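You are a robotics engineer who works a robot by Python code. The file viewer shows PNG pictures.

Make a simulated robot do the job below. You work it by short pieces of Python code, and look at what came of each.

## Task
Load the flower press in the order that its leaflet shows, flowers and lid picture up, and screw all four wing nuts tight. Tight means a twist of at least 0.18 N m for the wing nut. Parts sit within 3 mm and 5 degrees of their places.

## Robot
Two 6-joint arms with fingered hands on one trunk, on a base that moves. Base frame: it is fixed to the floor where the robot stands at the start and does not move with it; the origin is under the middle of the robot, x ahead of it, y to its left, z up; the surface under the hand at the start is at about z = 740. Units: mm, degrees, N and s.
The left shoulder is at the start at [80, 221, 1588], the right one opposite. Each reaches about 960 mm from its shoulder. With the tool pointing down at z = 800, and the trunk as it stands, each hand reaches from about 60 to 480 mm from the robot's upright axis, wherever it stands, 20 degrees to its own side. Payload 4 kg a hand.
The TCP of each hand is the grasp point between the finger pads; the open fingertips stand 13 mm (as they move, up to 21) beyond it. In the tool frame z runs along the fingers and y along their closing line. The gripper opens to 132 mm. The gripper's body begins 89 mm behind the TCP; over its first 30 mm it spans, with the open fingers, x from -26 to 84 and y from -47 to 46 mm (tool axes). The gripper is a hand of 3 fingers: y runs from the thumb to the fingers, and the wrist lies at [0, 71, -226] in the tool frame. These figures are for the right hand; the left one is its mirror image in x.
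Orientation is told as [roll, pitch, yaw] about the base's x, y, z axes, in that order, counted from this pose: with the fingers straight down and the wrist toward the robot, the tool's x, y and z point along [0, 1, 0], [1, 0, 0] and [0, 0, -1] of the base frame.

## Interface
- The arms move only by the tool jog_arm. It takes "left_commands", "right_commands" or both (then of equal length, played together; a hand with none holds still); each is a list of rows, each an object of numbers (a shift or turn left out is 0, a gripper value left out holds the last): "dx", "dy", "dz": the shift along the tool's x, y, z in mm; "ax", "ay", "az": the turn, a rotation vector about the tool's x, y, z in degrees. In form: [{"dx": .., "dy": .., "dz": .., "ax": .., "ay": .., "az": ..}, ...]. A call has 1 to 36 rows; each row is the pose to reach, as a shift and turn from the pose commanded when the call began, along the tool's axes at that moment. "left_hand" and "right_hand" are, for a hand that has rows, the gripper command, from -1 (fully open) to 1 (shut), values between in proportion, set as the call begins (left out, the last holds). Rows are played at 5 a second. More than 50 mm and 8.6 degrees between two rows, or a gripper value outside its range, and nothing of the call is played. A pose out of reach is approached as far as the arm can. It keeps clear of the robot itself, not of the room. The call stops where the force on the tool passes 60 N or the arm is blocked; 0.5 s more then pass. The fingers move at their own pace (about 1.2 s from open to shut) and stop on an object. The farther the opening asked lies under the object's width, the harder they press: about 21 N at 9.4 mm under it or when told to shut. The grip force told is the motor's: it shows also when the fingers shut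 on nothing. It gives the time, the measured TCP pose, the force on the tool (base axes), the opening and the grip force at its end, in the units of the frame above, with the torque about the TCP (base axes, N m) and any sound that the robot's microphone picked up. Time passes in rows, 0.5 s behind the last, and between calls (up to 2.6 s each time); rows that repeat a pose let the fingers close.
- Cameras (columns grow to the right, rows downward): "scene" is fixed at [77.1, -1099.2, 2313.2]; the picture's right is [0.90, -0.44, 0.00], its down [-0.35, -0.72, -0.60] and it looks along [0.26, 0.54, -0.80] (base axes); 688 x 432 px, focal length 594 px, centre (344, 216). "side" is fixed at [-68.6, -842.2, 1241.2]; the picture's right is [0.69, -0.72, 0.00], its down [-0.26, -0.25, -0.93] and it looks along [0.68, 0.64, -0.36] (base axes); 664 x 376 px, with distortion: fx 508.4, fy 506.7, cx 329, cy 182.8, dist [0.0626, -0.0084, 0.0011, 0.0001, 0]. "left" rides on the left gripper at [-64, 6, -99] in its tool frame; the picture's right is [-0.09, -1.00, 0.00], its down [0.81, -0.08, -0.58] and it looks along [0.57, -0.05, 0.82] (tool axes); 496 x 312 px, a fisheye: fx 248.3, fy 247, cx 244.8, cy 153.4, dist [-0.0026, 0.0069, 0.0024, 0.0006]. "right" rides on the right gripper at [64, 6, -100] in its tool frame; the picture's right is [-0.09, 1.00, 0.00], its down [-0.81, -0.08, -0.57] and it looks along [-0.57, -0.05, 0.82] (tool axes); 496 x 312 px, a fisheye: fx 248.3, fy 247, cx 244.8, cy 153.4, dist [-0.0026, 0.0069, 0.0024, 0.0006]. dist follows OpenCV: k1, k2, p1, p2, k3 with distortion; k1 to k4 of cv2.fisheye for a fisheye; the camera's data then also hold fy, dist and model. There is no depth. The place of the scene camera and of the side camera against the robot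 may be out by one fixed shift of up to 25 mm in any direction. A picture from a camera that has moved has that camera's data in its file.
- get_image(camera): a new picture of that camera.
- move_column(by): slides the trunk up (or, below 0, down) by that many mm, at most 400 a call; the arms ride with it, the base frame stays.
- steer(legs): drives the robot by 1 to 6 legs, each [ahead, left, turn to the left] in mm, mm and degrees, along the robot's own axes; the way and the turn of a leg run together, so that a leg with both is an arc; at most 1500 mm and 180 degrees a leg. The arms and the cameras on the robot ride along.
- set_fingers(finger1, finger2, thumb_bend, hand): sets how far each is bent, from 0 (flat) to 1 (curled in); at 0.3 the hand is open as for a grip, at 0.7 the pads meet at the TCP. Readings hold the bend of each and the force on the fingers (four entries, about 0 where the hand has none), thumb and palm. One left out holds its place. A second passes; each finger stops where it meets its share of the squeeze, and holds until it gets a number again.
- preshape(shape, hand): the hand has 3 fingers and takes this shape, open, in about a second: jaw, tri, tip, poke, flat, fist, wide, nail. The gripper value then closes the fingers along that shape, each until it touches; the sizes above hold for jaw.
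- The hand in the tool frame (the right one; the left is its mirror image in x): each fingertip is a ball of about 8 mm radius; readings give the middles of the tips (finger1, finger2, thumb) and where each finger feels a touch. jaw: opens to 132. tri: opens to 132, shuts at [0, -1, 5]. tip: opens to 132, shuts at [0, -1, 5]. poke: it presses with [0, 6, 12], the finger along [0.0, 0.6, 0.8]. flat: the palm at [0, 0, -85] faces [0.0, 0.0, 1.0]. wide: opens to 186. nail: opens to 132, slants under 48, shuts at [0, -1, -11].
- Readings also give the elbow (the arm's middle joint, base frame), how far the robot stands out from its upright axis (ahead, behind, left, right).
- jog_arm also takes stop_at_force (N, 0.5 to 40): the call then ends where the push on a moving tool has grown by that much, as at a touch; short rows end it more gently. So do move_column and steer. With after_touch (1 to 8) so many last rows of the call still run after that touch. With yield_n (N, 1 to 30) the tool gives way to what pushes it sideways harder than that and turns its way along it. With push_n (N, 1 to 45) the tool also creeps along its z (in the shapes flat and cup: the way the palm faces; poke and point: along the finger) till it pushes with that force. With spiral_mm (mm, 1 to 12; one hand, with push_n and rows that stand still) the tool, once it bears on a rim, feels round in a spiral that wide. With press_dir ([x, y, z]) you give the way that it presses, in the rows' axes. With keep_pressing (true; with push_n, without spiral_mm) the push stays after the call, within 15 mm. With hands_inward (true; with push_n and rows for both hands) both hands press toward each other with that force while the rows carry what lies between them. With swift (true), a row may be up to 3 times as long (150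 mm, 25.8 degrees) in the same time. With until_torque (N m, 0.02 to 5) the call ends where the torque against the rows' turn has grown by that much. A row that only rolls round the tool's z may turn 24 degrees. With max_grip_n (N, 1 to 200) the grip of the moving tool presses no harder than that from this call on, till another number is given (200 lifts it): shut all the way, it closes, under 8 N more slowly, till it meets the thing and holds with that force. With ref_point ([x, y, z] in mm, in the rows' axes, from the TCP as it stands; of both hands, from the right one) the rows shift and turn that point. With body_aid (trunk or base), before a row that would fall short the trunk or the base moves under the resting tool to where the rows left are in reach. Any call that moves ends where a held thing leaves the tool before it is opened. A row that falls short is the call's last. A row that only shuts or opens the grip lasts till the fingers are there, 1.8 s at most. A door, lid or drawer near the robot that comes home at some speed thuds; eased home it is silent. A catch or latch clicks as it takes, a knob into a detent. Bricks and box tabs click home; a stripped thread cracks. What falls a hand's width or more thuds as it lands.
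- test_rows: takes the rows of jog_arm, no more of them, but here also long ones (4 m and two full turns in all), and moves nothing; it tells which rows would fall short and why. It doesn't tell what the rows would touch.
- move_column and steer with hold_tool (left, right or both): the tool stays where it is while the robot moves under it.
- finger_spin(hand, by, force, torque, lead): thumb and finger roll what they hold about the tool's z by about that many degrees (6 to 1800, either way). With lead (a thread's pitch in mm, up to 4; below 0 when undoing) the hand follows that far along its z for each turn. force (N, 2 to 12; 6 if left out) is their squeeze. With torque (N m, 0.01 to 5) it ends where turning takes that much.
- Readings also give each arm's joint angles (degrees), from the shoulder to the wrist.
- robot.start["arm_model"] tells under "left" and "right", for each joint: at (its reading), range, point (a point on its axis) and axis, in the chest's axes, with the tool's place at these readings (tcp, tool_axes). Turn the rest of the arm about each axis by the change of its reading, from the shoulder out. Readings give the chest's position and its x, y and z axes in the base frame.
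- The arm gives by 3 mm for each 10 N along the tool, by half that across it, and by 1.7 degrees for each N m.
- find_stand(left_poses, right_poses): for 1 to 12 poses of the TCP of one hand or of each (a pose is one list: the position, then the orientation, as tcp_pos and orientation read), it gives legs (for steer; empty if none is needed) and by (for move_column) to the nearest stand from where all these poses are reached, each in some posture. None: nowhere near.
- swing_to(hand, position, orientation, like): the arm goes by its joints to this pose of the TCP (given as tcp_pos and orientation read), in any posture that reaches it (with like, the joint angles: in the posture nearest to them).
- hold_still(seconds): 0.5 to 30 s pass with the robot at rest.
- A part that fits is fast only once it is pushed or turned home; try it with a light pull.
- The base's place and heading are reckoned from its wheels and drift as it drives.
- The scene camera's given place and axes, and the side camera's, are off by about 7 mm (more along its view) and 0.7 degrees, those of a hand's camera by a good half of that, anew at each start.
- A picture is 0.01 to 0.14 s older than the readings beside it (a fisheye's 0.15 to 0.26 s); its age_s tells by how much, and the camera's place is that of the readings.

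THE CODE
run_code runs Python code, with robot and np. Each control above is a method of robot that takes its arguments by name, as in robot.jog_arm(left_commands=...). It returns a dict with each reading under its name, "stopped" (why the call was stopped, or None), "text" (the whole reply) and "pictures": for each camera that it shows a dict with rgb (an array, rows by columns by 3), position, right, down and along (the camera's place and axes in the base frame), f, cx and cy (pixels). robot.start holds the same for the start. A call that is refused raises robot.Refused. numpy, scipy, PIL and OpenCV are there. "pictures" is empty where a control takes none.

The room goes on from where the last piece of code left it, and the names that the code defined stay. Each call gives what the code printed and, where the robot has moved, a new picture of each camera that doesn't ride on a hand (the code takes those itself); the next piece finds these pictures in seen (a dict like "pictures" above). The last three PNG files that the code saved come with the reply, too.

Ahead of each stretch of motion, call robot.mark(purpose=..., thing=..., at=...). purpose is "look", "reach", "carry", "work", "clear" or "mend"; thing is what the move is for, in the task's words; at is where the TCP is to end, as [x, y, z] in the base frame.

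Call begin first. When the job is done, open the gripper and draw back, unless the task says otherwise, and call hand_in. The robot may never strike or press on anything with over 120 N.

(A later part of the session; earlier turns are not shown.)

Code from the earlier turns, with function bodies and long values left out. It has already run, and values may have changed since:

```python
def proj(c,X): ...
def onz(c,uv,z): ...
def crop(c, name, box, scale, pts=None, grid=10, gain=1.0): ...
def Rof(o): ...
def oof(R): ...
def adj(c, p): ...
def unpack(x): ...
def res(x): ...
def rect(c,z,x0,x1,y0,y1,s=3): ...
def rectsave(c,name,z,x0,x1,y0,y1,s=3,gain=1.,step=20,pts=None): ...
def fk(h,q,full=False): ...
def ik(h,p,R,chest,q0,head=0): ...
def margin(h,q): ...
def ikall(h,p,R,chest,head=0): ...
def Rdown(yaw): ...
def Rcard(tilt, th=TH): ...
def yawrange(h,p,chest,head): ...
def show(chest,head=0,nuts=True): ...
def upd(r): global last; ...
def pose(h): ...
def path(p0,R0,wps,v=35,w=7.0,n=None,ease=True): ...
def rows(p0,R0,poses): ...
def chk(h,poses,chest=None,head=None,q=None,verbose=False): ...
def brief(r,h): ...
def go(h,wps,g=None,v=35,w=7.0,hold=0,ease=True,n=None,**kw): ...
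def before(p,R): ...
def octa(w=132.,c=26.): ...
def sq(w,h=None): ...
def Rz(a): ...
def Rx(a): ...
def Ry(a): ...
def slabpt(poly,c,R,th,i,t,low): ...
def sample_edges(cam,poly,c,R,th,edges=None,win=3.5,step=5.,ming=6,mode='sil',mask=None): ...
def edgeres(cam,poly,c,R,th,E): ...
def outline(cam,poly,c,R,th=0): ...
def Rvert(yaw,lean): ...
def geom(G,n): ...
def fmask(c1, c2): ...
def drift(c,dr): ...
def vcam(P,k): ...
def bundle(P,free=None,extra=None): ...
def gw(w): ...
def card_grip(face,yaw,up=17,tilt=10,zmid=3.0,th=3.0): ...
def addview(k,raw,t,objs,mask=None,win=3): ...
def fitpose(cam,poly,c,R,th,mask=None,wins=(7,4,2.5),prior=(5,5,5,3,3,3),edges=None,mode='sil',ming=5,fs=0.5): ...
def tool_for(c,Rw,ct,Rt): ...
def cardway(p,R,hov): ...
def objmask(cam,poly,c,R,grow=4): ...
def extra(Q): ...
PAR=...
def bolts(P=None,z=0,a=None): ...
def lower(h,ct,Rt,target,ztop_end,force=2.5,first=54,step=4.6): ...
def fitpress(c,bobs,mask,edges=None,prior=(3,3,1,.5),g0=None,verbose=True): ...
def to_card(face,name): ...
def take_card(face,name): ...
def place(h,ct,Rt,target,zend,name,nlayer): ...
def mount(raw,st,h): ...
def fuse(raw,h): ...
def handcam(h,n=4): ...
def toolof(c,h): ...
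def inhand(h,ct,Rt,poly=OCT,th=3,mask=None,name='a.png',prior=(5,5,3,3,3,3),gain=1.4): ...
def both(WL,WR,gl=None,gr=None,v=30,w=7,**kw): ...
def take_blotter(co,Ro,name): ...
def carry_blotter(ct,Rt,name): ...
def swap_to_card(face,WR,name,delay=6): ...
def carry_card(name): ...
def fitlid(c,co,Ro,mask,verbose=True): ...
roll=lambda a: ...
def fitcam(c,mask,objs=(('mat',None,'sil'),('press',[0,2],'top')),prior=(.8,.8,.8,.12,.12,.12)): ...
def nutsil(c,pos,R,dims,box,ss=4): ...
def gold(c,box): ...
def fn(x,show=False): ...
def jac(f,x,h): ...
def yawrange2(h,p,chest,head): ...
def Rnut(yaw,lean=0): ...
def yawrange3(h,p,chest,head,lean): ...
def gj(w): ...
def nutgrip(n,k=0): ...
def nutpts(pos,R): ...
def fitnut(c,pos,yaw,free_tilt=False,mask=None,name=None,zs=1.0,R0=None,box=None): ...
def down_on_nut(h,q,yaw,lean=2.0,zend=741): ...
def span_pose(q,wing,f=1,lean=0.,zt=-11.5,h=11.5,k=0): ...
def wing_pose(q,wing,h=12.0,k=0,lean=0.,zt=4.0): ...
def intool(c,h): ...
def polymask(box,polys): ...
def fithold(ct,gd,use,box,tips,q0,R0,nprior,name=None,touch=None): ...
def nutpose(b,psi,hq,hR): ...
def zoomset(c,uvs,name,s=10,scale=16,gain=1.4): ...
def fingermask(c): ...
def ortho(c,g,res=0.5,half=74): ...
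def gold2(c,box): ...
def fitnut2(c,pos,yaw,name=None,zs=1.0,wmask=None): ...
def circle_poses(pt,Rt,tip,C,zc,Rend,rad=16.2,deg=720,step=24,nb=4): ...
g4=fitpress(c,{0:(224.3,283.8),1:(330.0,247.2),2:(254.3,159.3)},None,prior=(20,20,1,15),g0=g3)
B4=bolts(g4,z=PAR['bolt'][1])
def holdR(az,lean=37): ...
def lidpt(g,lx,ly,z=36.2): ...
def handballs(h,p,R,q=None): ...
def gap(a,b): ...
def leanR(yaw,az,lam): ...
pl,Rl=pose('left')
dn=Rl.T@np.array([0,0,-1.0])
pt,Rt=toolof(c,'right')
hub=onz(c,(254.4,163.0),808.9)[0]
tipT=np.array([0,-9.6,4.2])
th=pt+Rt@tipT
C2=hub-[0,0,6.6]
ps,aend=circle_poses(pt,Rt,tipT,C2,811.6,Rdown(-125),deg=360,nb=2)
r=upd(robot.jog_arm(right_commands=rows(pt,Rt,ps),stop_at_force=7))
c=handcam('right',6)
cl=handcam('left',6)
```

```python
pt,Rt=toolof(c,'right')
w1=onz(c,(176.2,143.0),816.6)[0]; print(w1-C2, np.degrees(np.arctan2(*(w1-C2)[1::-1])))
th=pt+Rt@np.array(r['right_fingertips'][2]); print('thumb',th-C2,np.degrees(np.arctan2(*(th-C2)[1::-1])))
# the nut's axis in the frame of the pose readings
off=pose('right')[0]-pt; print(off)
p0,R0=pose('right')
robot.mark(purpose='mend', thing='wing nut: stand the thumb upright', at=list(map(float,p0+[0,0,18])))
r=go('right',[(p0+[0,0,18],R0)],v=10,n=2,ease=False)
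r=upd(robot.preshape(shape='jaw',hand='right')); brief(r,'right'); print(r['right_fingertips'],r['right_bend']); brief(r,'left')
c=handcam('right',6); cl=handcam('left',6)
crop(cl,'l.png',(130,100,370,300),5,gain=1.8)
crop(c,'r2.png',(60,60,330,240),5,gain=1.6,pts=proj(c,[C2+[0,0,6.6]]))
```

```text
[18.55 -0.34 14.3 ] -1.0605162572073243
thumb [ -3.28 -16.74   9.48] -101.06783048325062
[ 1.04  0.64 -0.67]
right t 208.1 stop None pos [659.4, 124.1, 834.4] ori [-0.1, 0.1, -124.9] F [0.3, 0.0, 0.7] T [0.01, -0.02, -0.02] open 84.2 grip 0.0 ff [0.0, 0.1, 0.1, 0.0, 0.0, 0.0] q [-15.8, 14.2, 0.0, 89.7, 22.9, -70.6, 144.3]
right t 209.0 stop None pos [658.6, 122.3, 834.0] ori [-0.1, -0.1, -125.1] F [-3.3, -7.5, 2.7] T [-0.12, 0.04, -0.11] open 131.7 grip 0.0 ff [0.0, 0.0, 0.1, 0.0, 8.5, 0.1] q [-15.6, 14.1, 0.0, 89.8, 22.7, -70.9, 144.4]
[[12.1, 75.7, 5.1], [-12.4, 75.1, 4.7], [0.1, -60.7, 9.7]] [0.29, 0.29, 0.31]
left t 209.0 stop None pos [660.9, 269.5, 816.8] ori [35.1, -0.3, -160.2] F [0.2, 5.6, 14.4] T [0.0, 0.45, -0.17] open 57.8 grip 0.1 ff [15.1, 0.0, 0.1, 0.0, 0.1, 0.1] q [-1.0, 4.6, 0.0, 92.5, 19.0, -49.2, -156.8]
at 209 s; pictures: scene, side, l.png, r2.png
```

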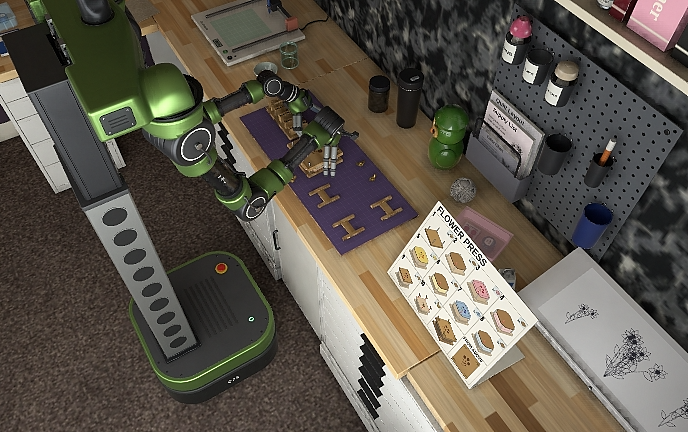

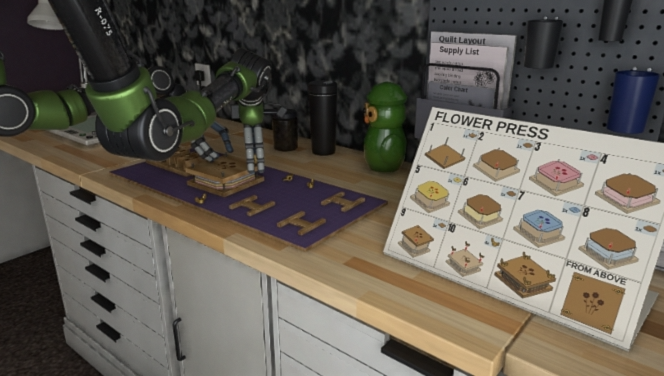

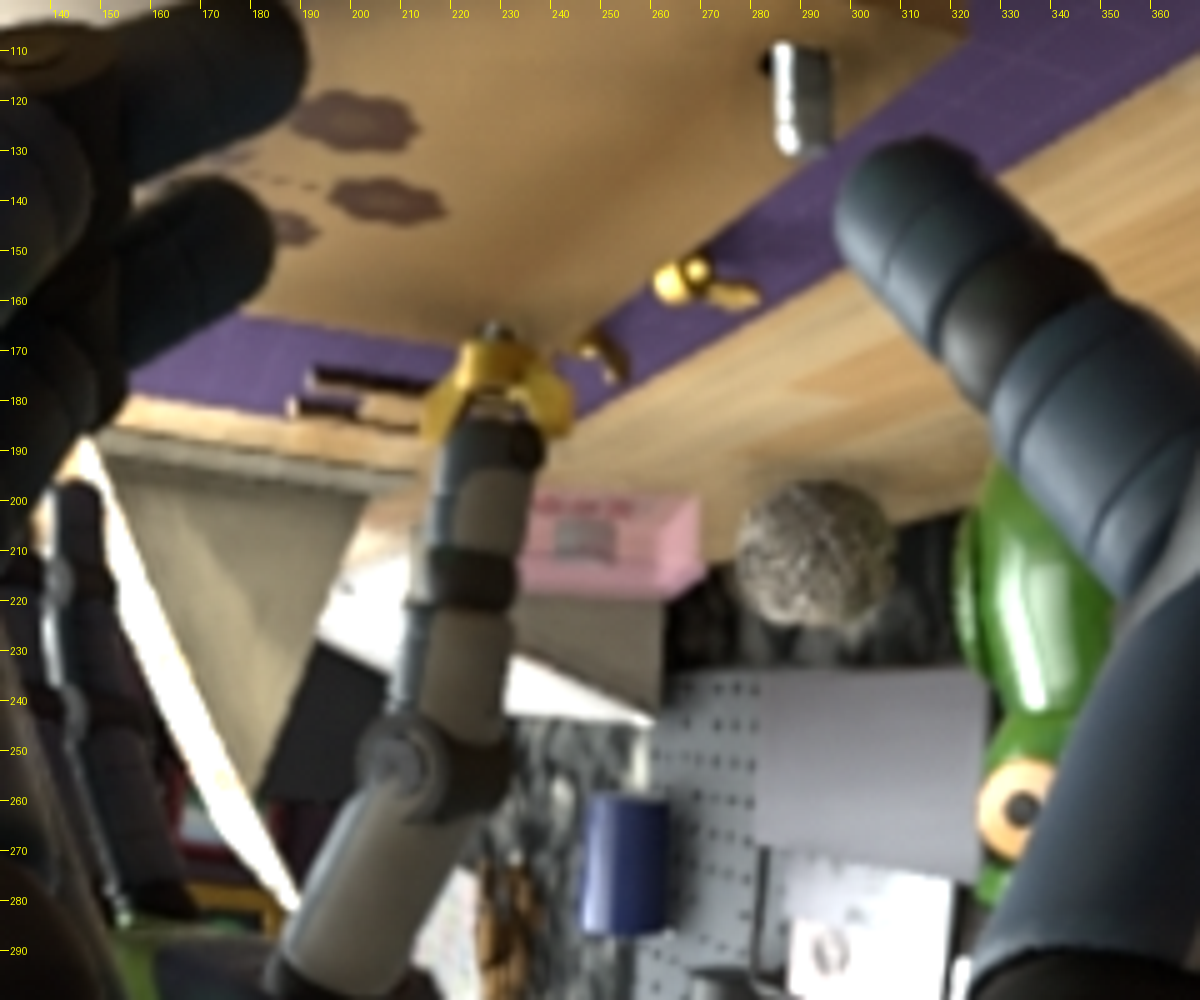

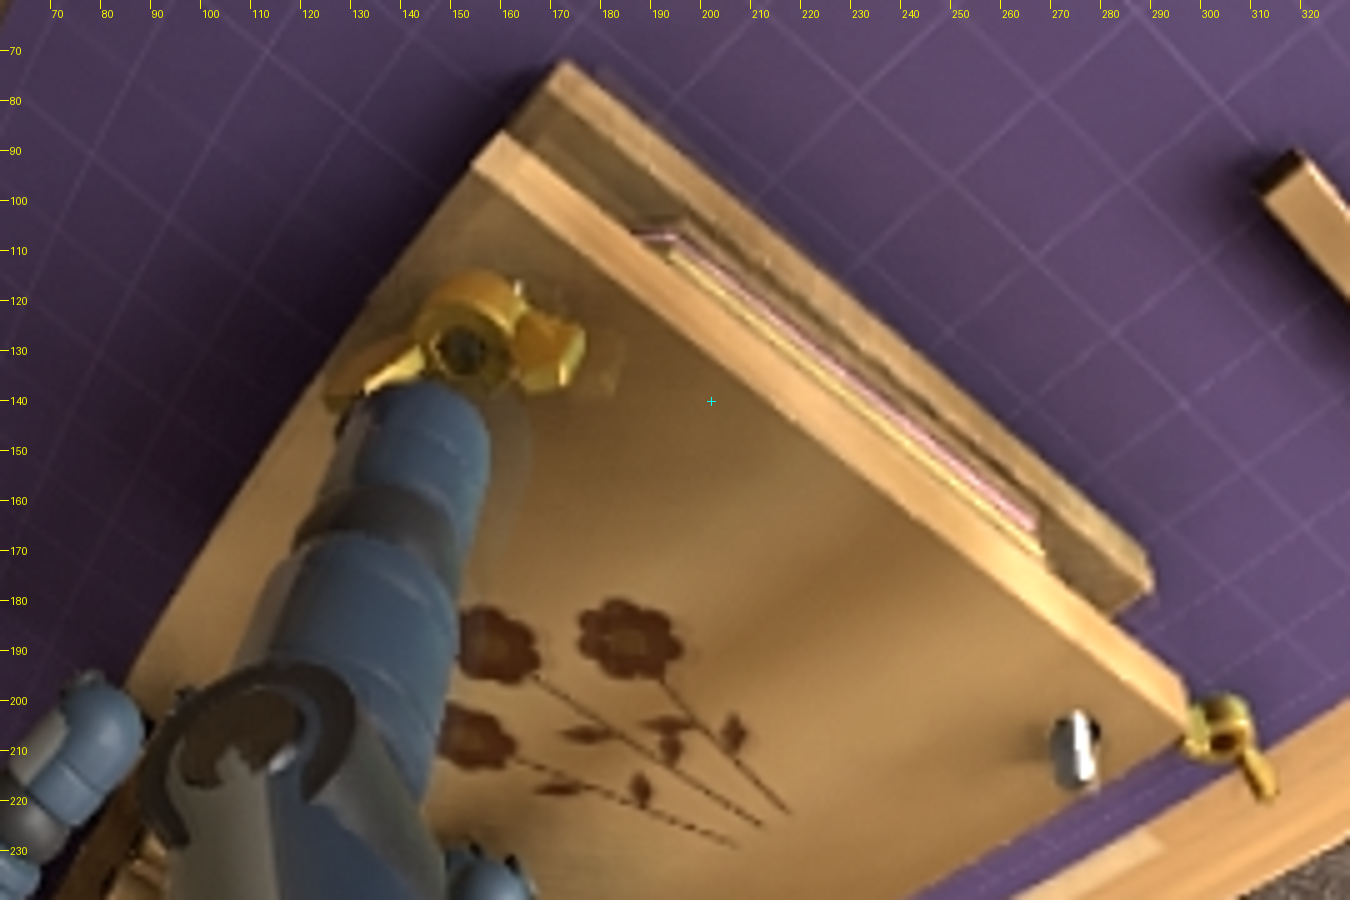

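```python
robot.mark(purpose='mend', thing='wing nut: free the thumb', at=list(map(float,pose('right')[0]+pose('right')[1]@np.array([0,20,-8]))))
r=upd(robot.jog_arm(right_commands=[dict(dy=8,dz=-1),dict(dy=16,dz=-5),dict(dy=20,dz=-8),dict(dy=20,dz=-8)])); brief(r,'right'); brief(r,'left'); print(r['right_fingertips'],r['right_bend'],r['left_fingertips'])
c=handcam('right',6); cl=handcam('left',6)
crop(cl,'l.png',(0,0,496,312),3,gain=1.5)
crop(c,'r2.png',(40,40,330,260),5,gain=1.6)
```

```text
right t 210.7 stop None pos [647.7, 108.4, 842.9] ori [-0.1, 0.1, -124.7] F [0.0, -0.5, 0.4] T [-0.01, -0.01, 0.05] open 132.1 grip 0.0 ff [0.0, 0.0, 0.1, 0.0, 0.1, 0.1] q [-14.4, 12.0, 0.0, 94.1, 23.3, -73.2, 143.9]
left t 210.7 stop None pos [663.5, 269.8, 817.4] ori [35.2, -0.2, -160.1] F [4.0, 4.5, 15.6] T [-0.05, 0.5, -0.14] open 58.8 grip 0.1 ff [16.0, 0.1, 0.1, 0.0, 0.0, 0.0] q [-1.1, 4.6, 0.0, 92.6, 19.0, -49.2, -156.8]
[[12.2, 73.8, 6.7], [-11.4, 74.2, 6.2], [-0.8, -74.8, 4.1]] [0.3, 0.3, 0.28] [[-11.7, 36.9, 4.7], [11.9, 37.6, 5.6], [0.9, -38.8, 4.6]]
at 211 s; pictures: scene, side, l.png, r2.png
```

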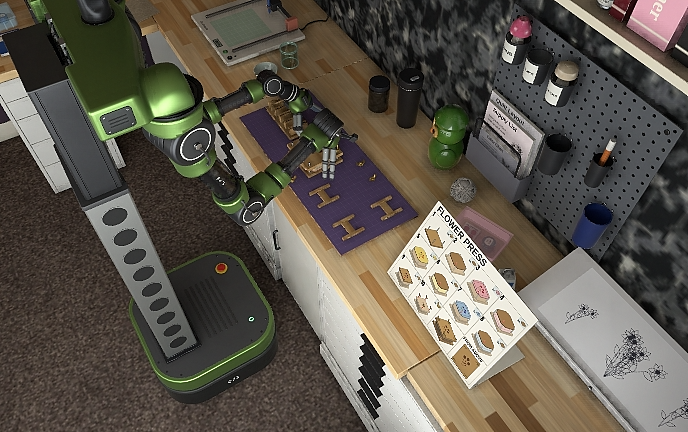

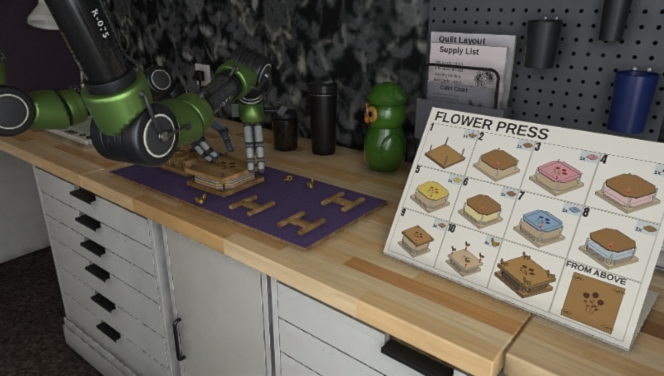

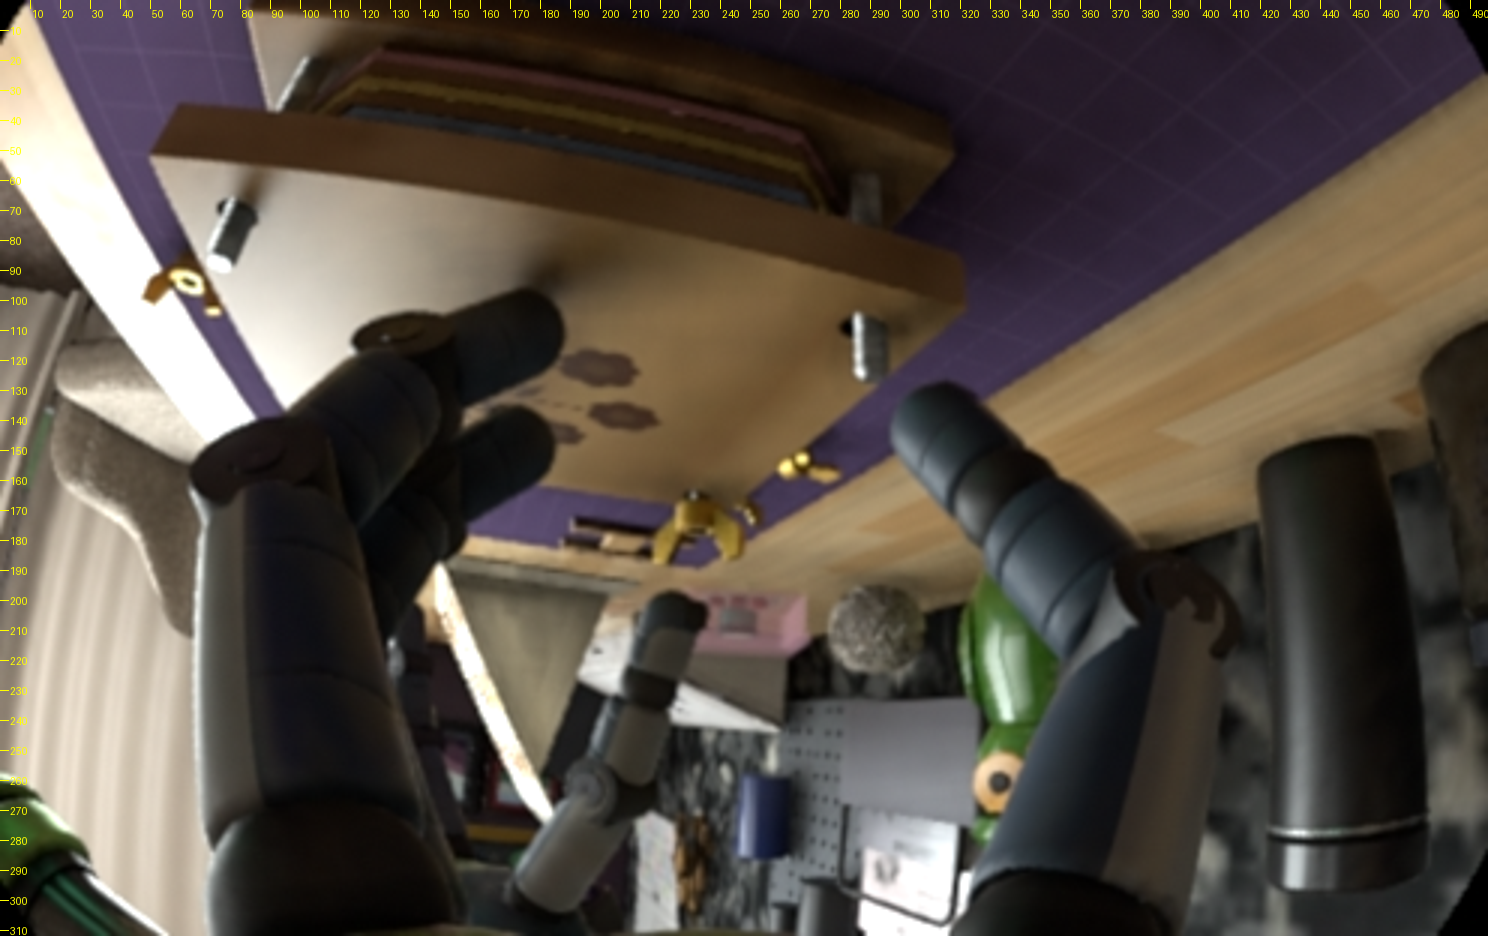

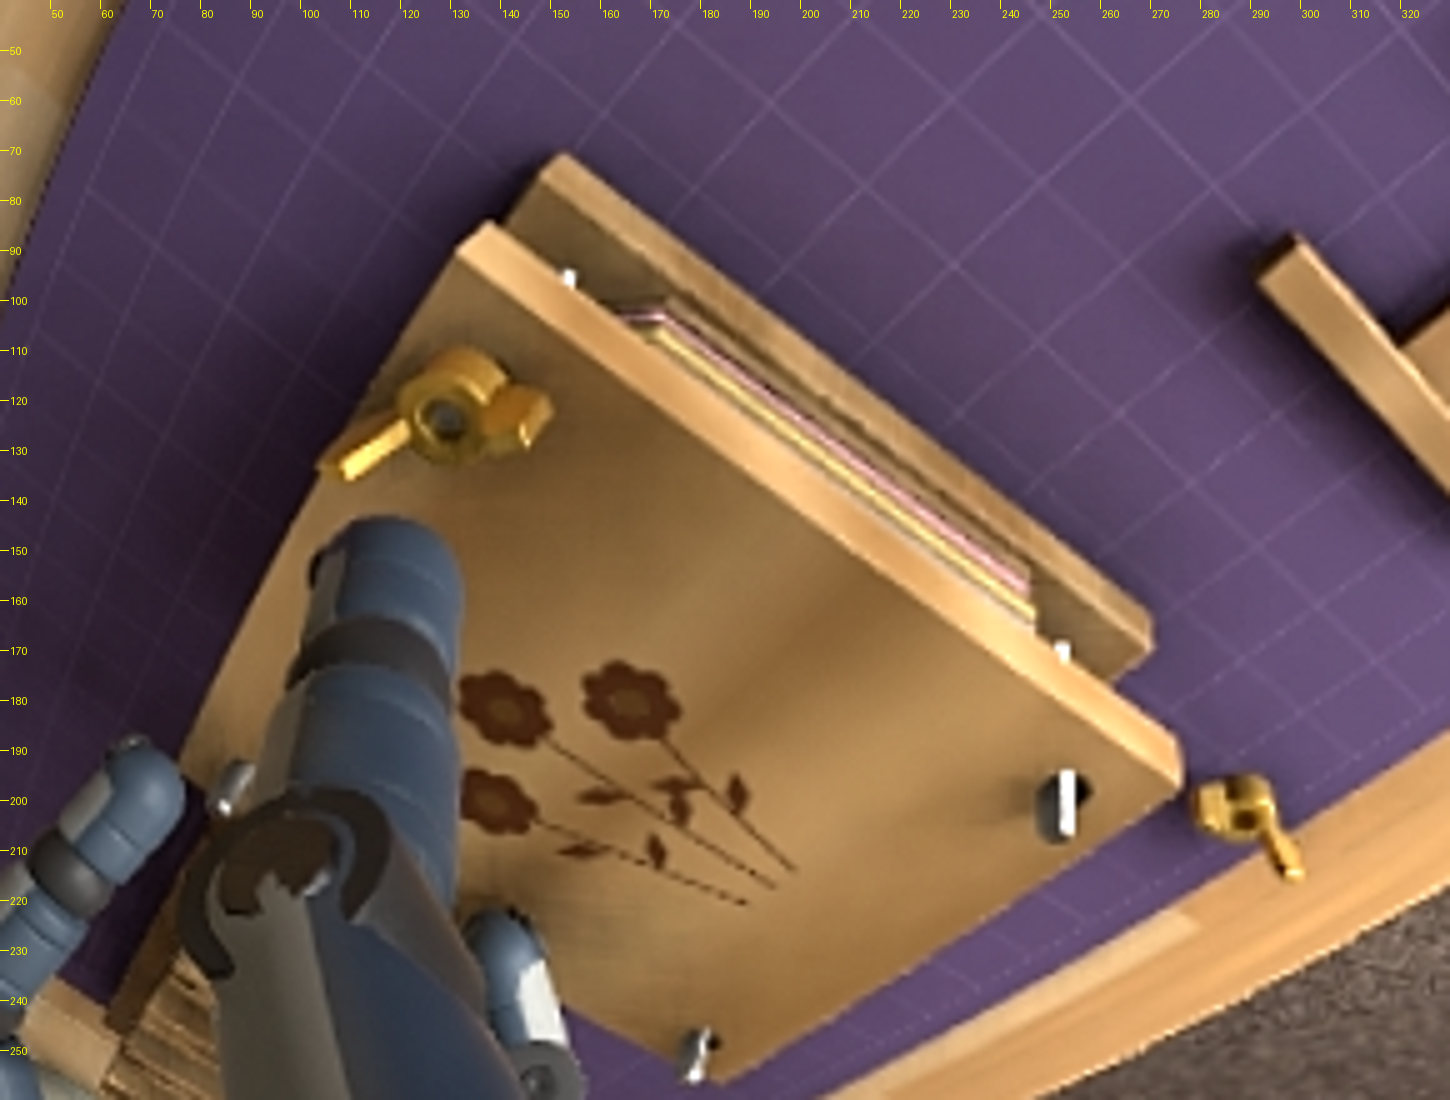

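```python
c_n1c=c
zoomset(c,[(178.5,255),(251.5,206),(129,123.5),(85,201)],'z.png',s=12,scale=15)
crop(c,'r2.png',(95,95,165,150),16,gain=1.5,grid=5)
```

```text
at 211 s; pictures: tmp.png, z.png, r2.png
```

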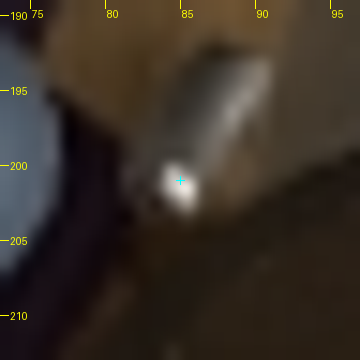

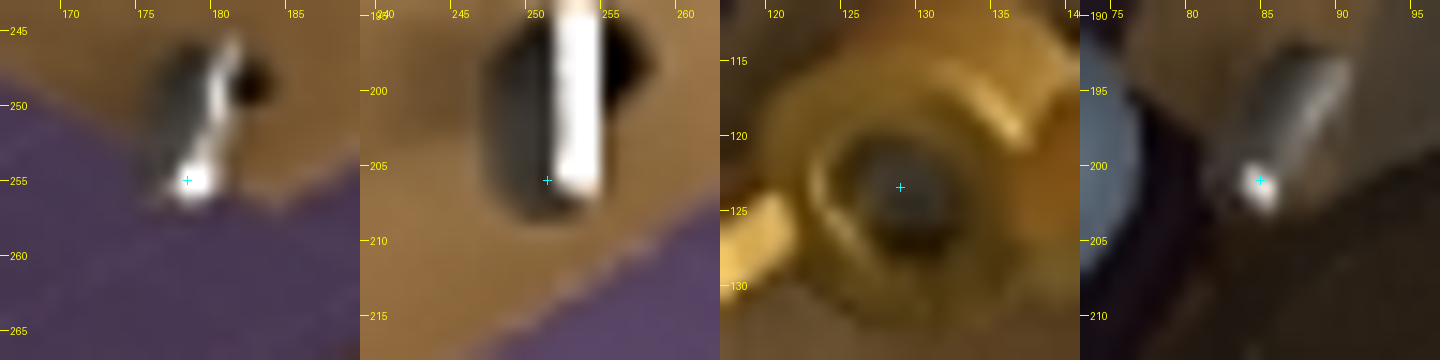

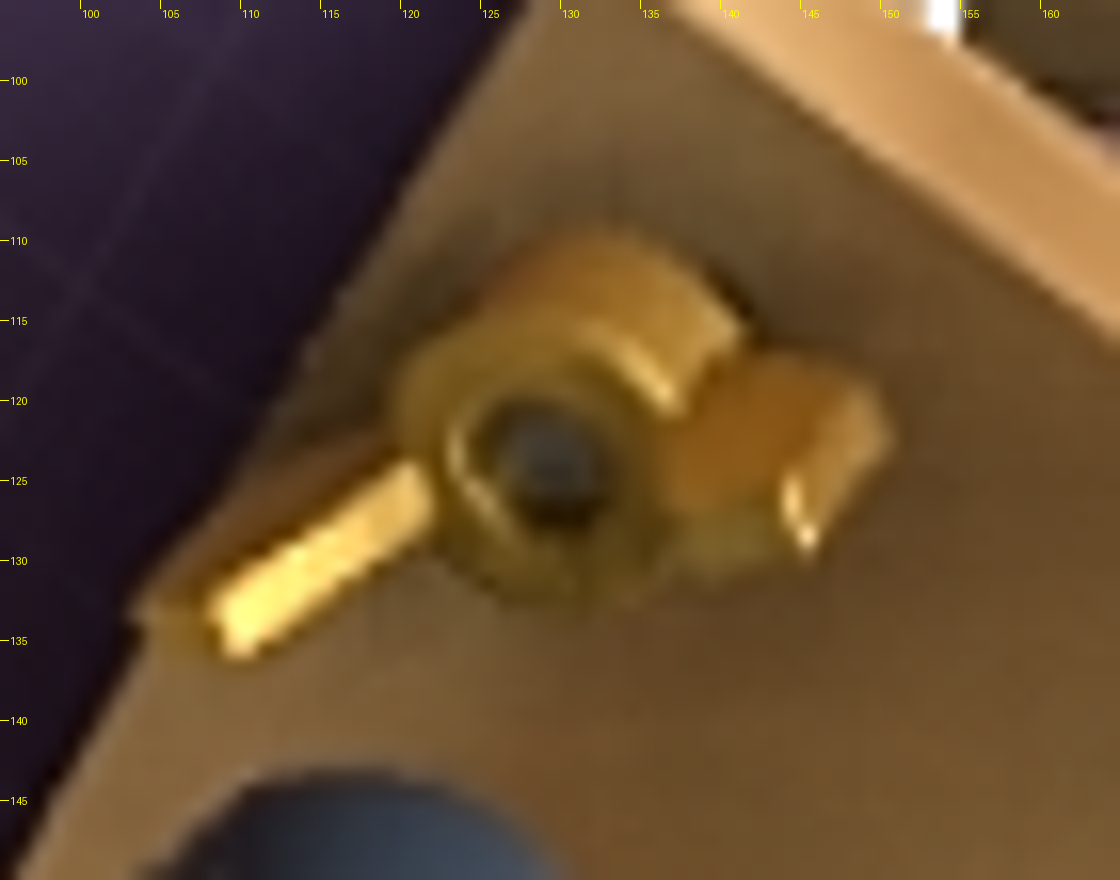

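```python
g5=fitpress(c,{0:(177.8,255.3),1:(250.9,206.7),2:(129.3,123.0),3:(84.0,201.3)},None,prior=(20,20,1,15),g0=g4)
B5=bolts(g5,z=PAR['bolt'][1]); print(B5)
def nutfrom(c,hub,wa,wb,zb):
    h=onz(c,hub,zb+6.6)[0]; w1=onz(c,wa,zb+15.2)[0]; w2=onz(c,wb,zb+15.2)[0]
    az=np.degrees(np.arctan2(*(w1-w2)[1::-1]))
    print('hub',h.round(2),'wings mid',((w1+w2)/2).round(2),'span',np.linalg.norm(w1-w2).round(1),'az',az.round(1)); return h,az
h_,az=nutfrom(c,(129.0,124.2),(104.3,134.5),(144.8,127.2),g5[2]+41.0)
pt,Rt=toolof(c,'right'); th=pt+Rt@np.array(r['right_fingertips'][2]); print('thumb',th-h_, pt, pose('right')[0])
```

```text
press [634.88 220.32 760.57   6.73] 0 [-0.21 -0.16  0.01 -0.6   0.28  0.11 -0.2   0.59]
[[571.91 270.   806.11]
 [585.21 157.36 806.11]
 [697.84 170.65 806.11]
 [684.55 283.29 806.11]]
hub [697.72 170.09 808.17] wings mid [697.83 170.55 816.77] span 32.1 az 57.9
thumb [-7.69  0.35 30.14] [648.   108.56 842.35] [647.7 108.4 842.9]
at 211 s; pictures: none, as the robot has not moved
```

```python
C2=np.array([697.8,170.3,801.6]); tipT=np.array([0,-64.6,4.3]); Rc=Rdown(-125)
def ring(C,a,rad,z,R,tip): return (np.array([C[0]+rad*np.cos(np.radians(a)),C[1]+rad*np.sin(np.radians(a)),z])-R@tip,R)
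a0=-66
ps=path(pt,Rt,[ring(C2,a0,17,C2[2]+29,Rc,tipT),ring(C2,a0,16.6,C2[2]+12,Rc,tipT)],10,7,n=5,ease=False)
ps+=[ring(C2,a0-24*i,16.6,C2[2]+12-1.3*24*i/360,Rc,tipT) for i in range(1,32)]
chk('right',ps); print([ (p+R@tipT-C2).round(1) for p,R in ps[:7]])
robot.mark(purpose='work', thing='wing nut', at=list(map(float,ps[-1][0])))
r=upd(robot.jog_arm(right_commands=rows(pt,Rt,ps),right_hand=float(gj(112)),stop_at_force=6,max_grip_n=200)); brief(r,'right'); brief(r,'left'); print(r['right_bend'],r['right_fingertips'],r.get('right_touch'))
print(r['text'].split('left_tcp_pos')[0], r['text'].split('chest axes')[1][80:])
c=handcam('right',6); cl=handcam('left',6)
crop(cl,'l.png',(170,110,310,220),9,gain=1.8)
crop(c,'r2.png',(60,90,220,220),8,gain=1.6,pts=proj(c,[C2+[0,0,6.6]]))
```

```text
right 36 rows; margin 27.7 err 0.0 max step 3.0 end [-13.  14.  87.  25. -69. 140.]
[array([ -2.7, -12.3,  35.3]), array([  4.7, -14.8,  32.2]), array([  6.9, -15.5,  28.2]), array([  6.9, -15.5,  21.4]), array([  6.8, -15.2,  12. ]), array([  0. , -16.6,  11.9]), array([ -6.8, -15.2,  11.8])]
right t 213.5 stop stopped in row 8 (right hand): the force on the tool changed by as much as was asked; the commanded pose now lies on the row's line, as far along as the tool got pos [662.0, 99.8, 817.6] ori [0.0, 0.2, -125.4] F [0.9, -0.2, 0.7] T [0.01, -0.05, 0.03] open 113.5 grip 0.0 ff [0.1, 0.1, 0.0, 0.0, 0.2, 0.0] q [-12.9, 13.1, 0.0, 88.5, 24.4, -69.3, 141.0]
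left t 213.5 stop stopped in row 8 (right hand): the force on the tool changed by as much as was asked; the commanded pose now lies on the row's line, as far along as the tool got pos [661.6, 268.5, 816.5] ori [35.2, -0.6, -160.0] F [-0.6, 0.9, 13.8] T [-0.14, 0.58, -0.01] open 60.8 grip 0.0 ff [13.9, 0.1, 0.1, 0.0, 0.0, 0.0] q [-1.2, 4.5, 0.0, 92.6, 18.9, -49.4, -156.3]
[0.36, 0.36, 0.35] [[12.0, 63.6, 4.8], [-12.0, 63.7, 5.6], [0.1, -64.5, 4.8]] None
t: 213.5
 
stopped in row 8 (right hand): the force on the tool changed by as much as was asked; the commanded pose now lies on the row's line, as far along as the tool got
at 213 s; pictures: scene, side, l.png, r2.png
```

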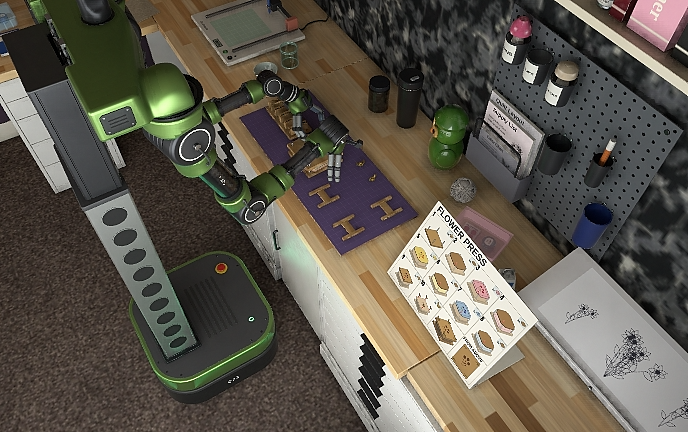

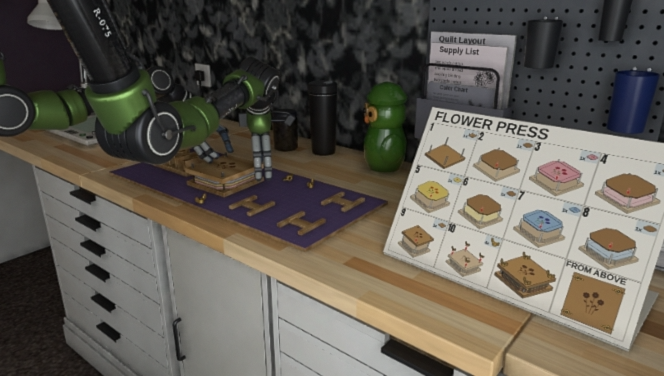

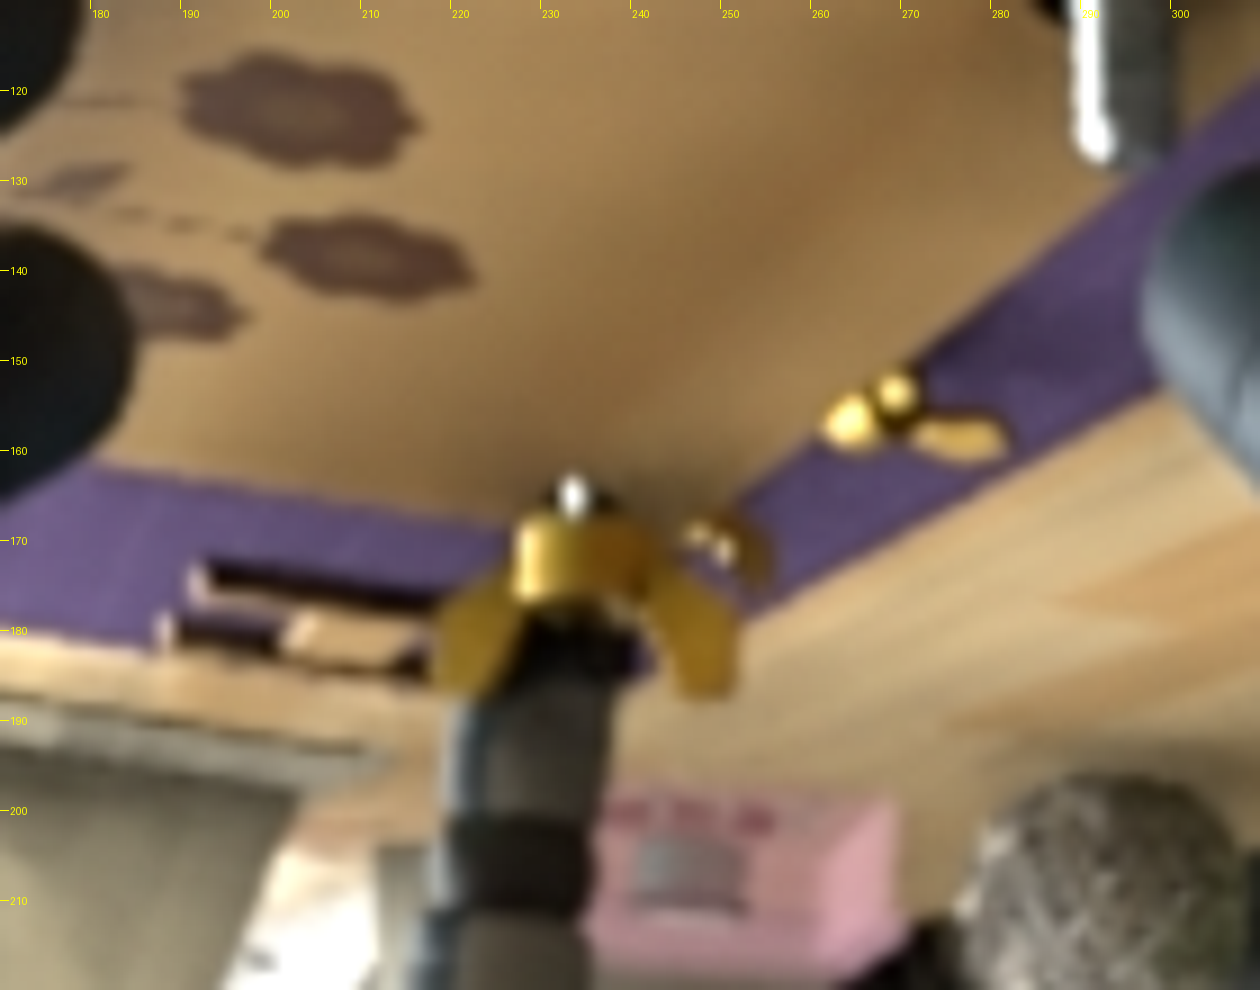

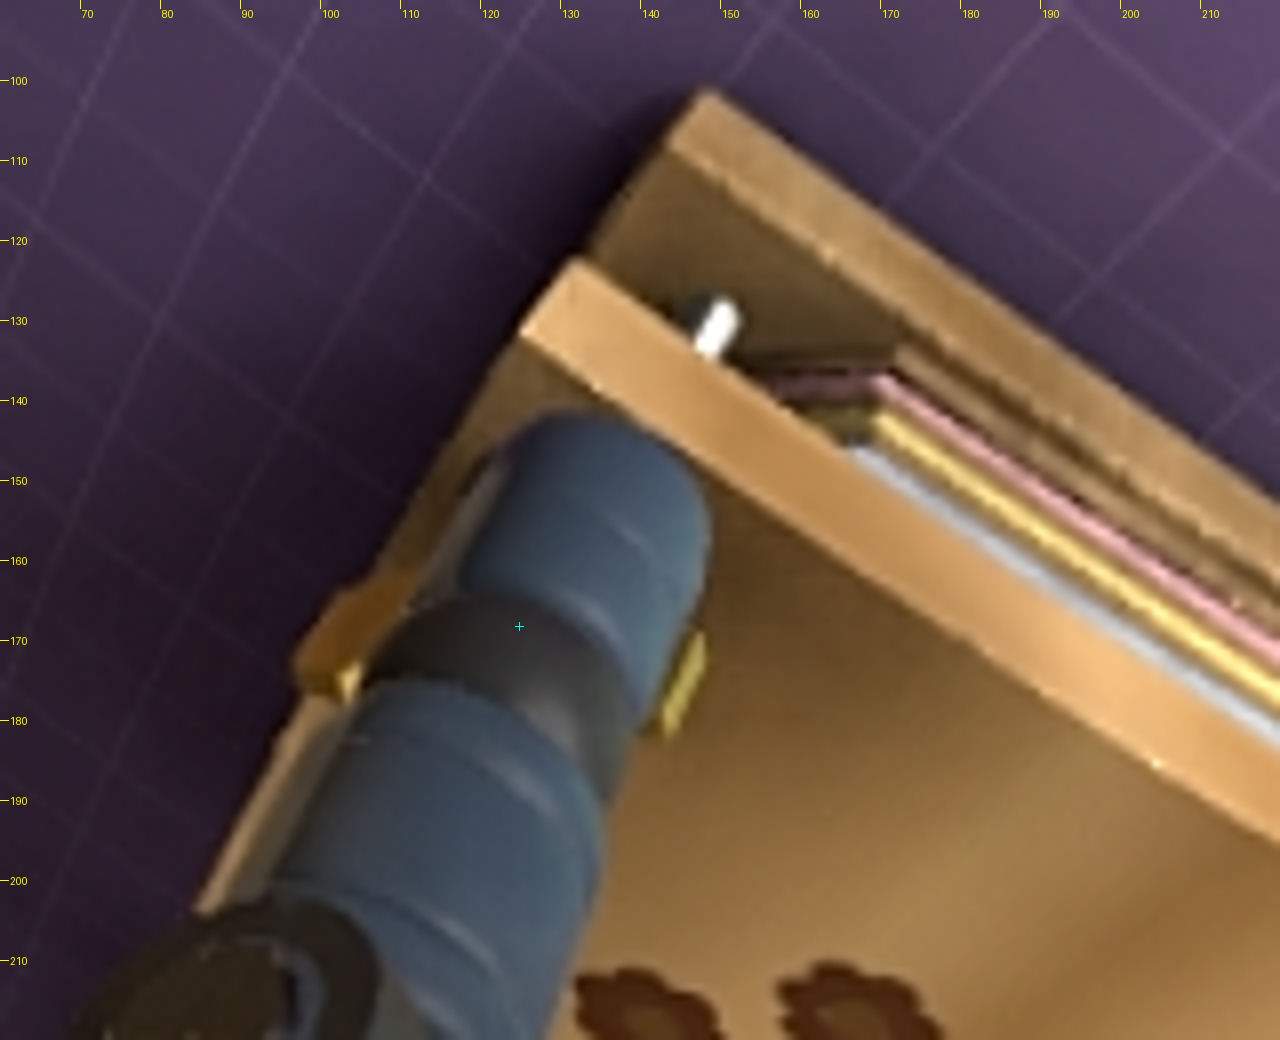

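```python
pt,Rt=toolof(c,'right')
w1=onz(c,(100.0,176.3),816.8)[0]; w2=onz(c,(143.0,181.0),816.8)[0]; print(w1,w2,(w1+w2)/2,np.linalg.norm(w1-w2),np.degrees(np.arctan2(*(w1-w2)[1::-1])))
print('corner now',onz(c,(124.9,131.3),796.8)[0],'before',onz(c_n1c,(131.2,90.8),796.8)[0], 'base corner now',onz(c,(143.4,107.7),760.6)[0],'before',onz(c_n1c,(147.9,75.7),760.6)[0])
th=pt+Rt@np.array(r['right_fingertips'][2]); print('thumb',th,th-C2,pt,pose('right')[0])
crop(c,'r.png',(0,0,496,312),3,gain=1.3,pts=proj(c,B5))
```

```text
[707.48 181.52 816.8 ] [686.16 160.32 816.8 ] [696.82 170.92 816.8 ] 30.06414029820958 44.84414680817756
corner now [712.45 156.41 796.8 ] before [711.89 156.61 796.8 ] base corner now [712.57 157.69 760.6 ] before [711.97 158.11 760.6 ]
thumb [700.03 151.93 812.8 ] [  2.23 -18.37  11.2 ] [662.57  99.4  817.34] [662.   99.8 817.6]
at 213 s; pictures: r.png
```

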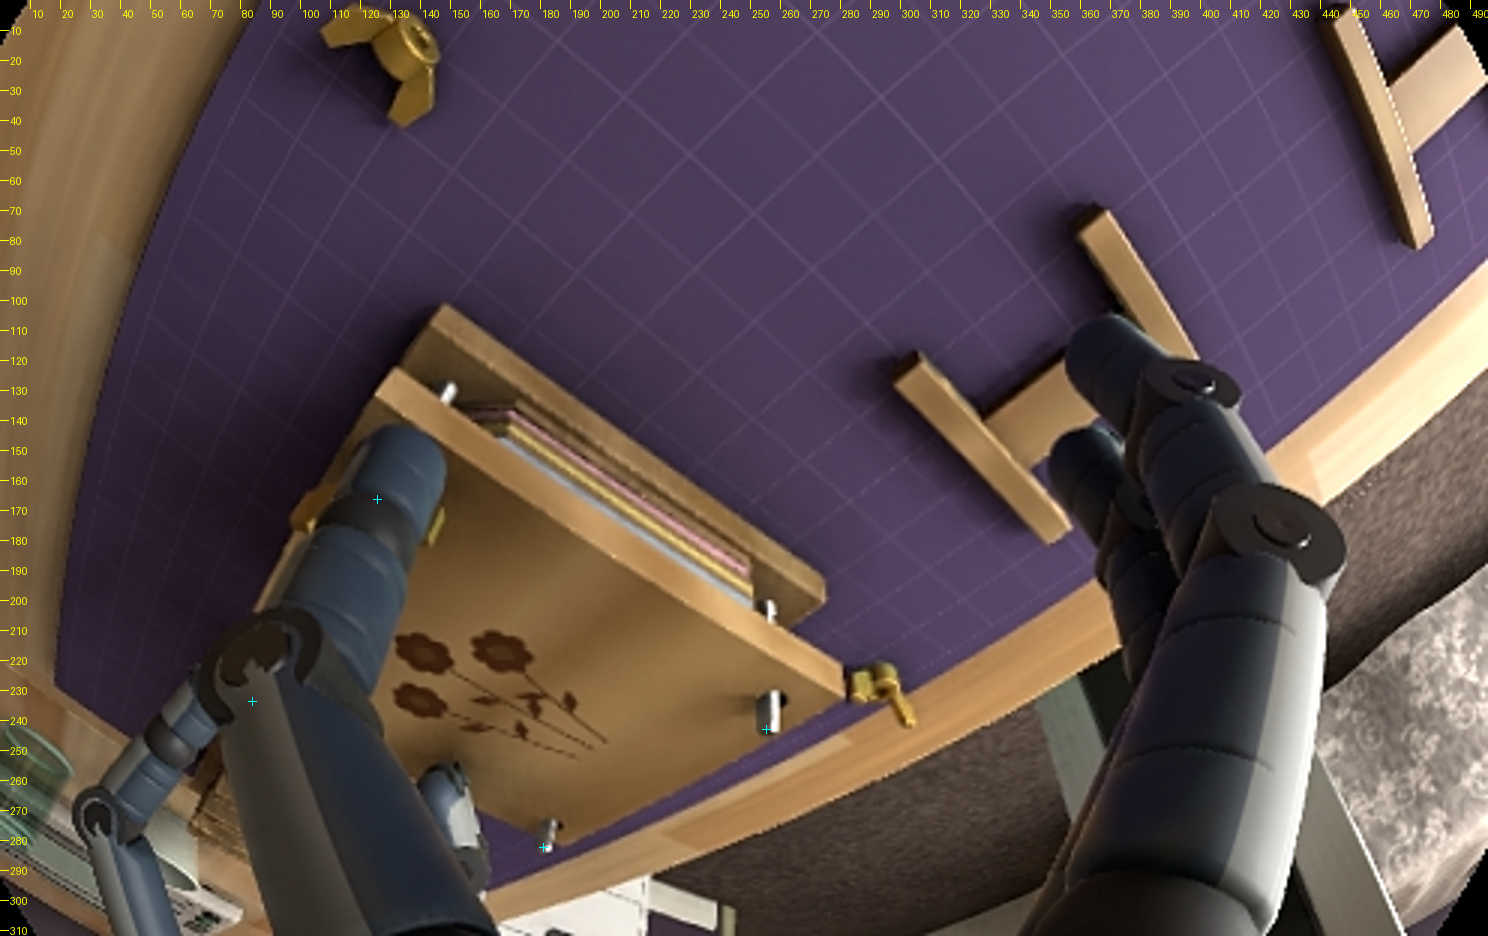

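```python
pl,Rl=pose('left'); dn=Rl.T@np.array([0,0,-1.0])
r=upd(robot.jog_arm(left_commands=[dict(dz=0)]*4,push_n=25,press_dir=[float(v) for v in dn],keep_pressing=True)); brief(r,'left')
C2=np.array([698.2,170.2,801.4]); tipT=np.array([0,-74.8,4.1])
a0=-80
ps=[ring(C2,a0,18.5,C2[2]+13,Rc,tipT)]+[ring(C2,a0-20*i,17.2,C2[2]+13-1.3*20*i/360,Rc,tipT) for i in range(1,13)]
chk('right',ps)
robot.mark(purpose='work', thing='wing nut', at=list(map(float,ps[-1][0])))
r=upd(robot.jog_arm(right_commands=rows(pt,Rt,ps),right_hand=-1.0,stop_at_force=11)); brief(r,'right'); brief(r,'left'); print(r['right_bend'],r['right_fingertips'],r.get('right_touch'))
print(r['text'].split('left_tcp_pos')[0], r['text'].split('chest axes')[1][80:])
c=handcam('right',6); cl=handcam('left',6)
crop(cl,'l.png',(170,110,310,220),9,gain=1.8)
crop(c,'r2.png',(60,90,220,220),8,gain=1.6,pts=proj(c,[C2+[0,0,6.6]]))
```

```text
left t 214.6 stop None pos [662.7, 268.1, 815.1] ori [35.4, -1.1, -160.1] F [-1.7, -0.4, 25.2] T [-0.23, 1.05, 0.02] open 59.7 grip 0.1 ff [24.7, 0.0, 0.0, 0.0, 0.0, 0.1] q [-1.0, 5.0, 0.0, 91.8, 19.2, -49.5, -156.3]
right 13 rows; margin 28.2 err 0.0 max step 1.3 end [-15.  16.  84.  24. -68. 142.]
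right t 216.8 stop stopped in row 6 (right hand): the force on the tool changed by as much as was asked; the commanded pose now lies on the row's line, as far along as the tool got pos [645.7, 99.4, 821.3] ori [0.6, 0.6, -126.5] F [1.4, 1.1, 1.6] T [0.06, -0.05, -0.04] open 131.9 grip 0.1 ff [0.0, 0.0, 0.1, 0.0, 1.6, 0.1] q [-13.7, 10.2, 0.0, 92.7, 23.1, -69.3, 143.1]
left t 216.8 stop stopped in row 6 (right hand): the force on the tool changed by as much as was asked; the commanded pose now lies on the row's line, as far along as the tool got pos [662.2, 268.5, 815.5] ori [35.4, -1.2, -160.0] F [-1.7, -0.4, 25.9] T [-0.22, 1.03, -0.03] open 59.5 grip 0.1 ff [25.5, 0.0, 0.0, 0.0, 0.0, 0.0] q [-1.0, 5.0, 0.0, 91.8, 19.2, -49.6, -156.3]
[0.3, 0.3, 0.24] [[12.2, 73.9, 5.5], [-12.2, 73.8, 4.7], [0.8, -74.5, 4.2]] [None, None, [-5.4, -83.6, 10.1]]
t: 216.8
 opped in row 6 (right hand): the force on the tool changed by as much as was asked; the commanded pose now lies on the row's line, as far along as the tool got
at 217 s; pictures: scene, side, l.png, r2.png
```

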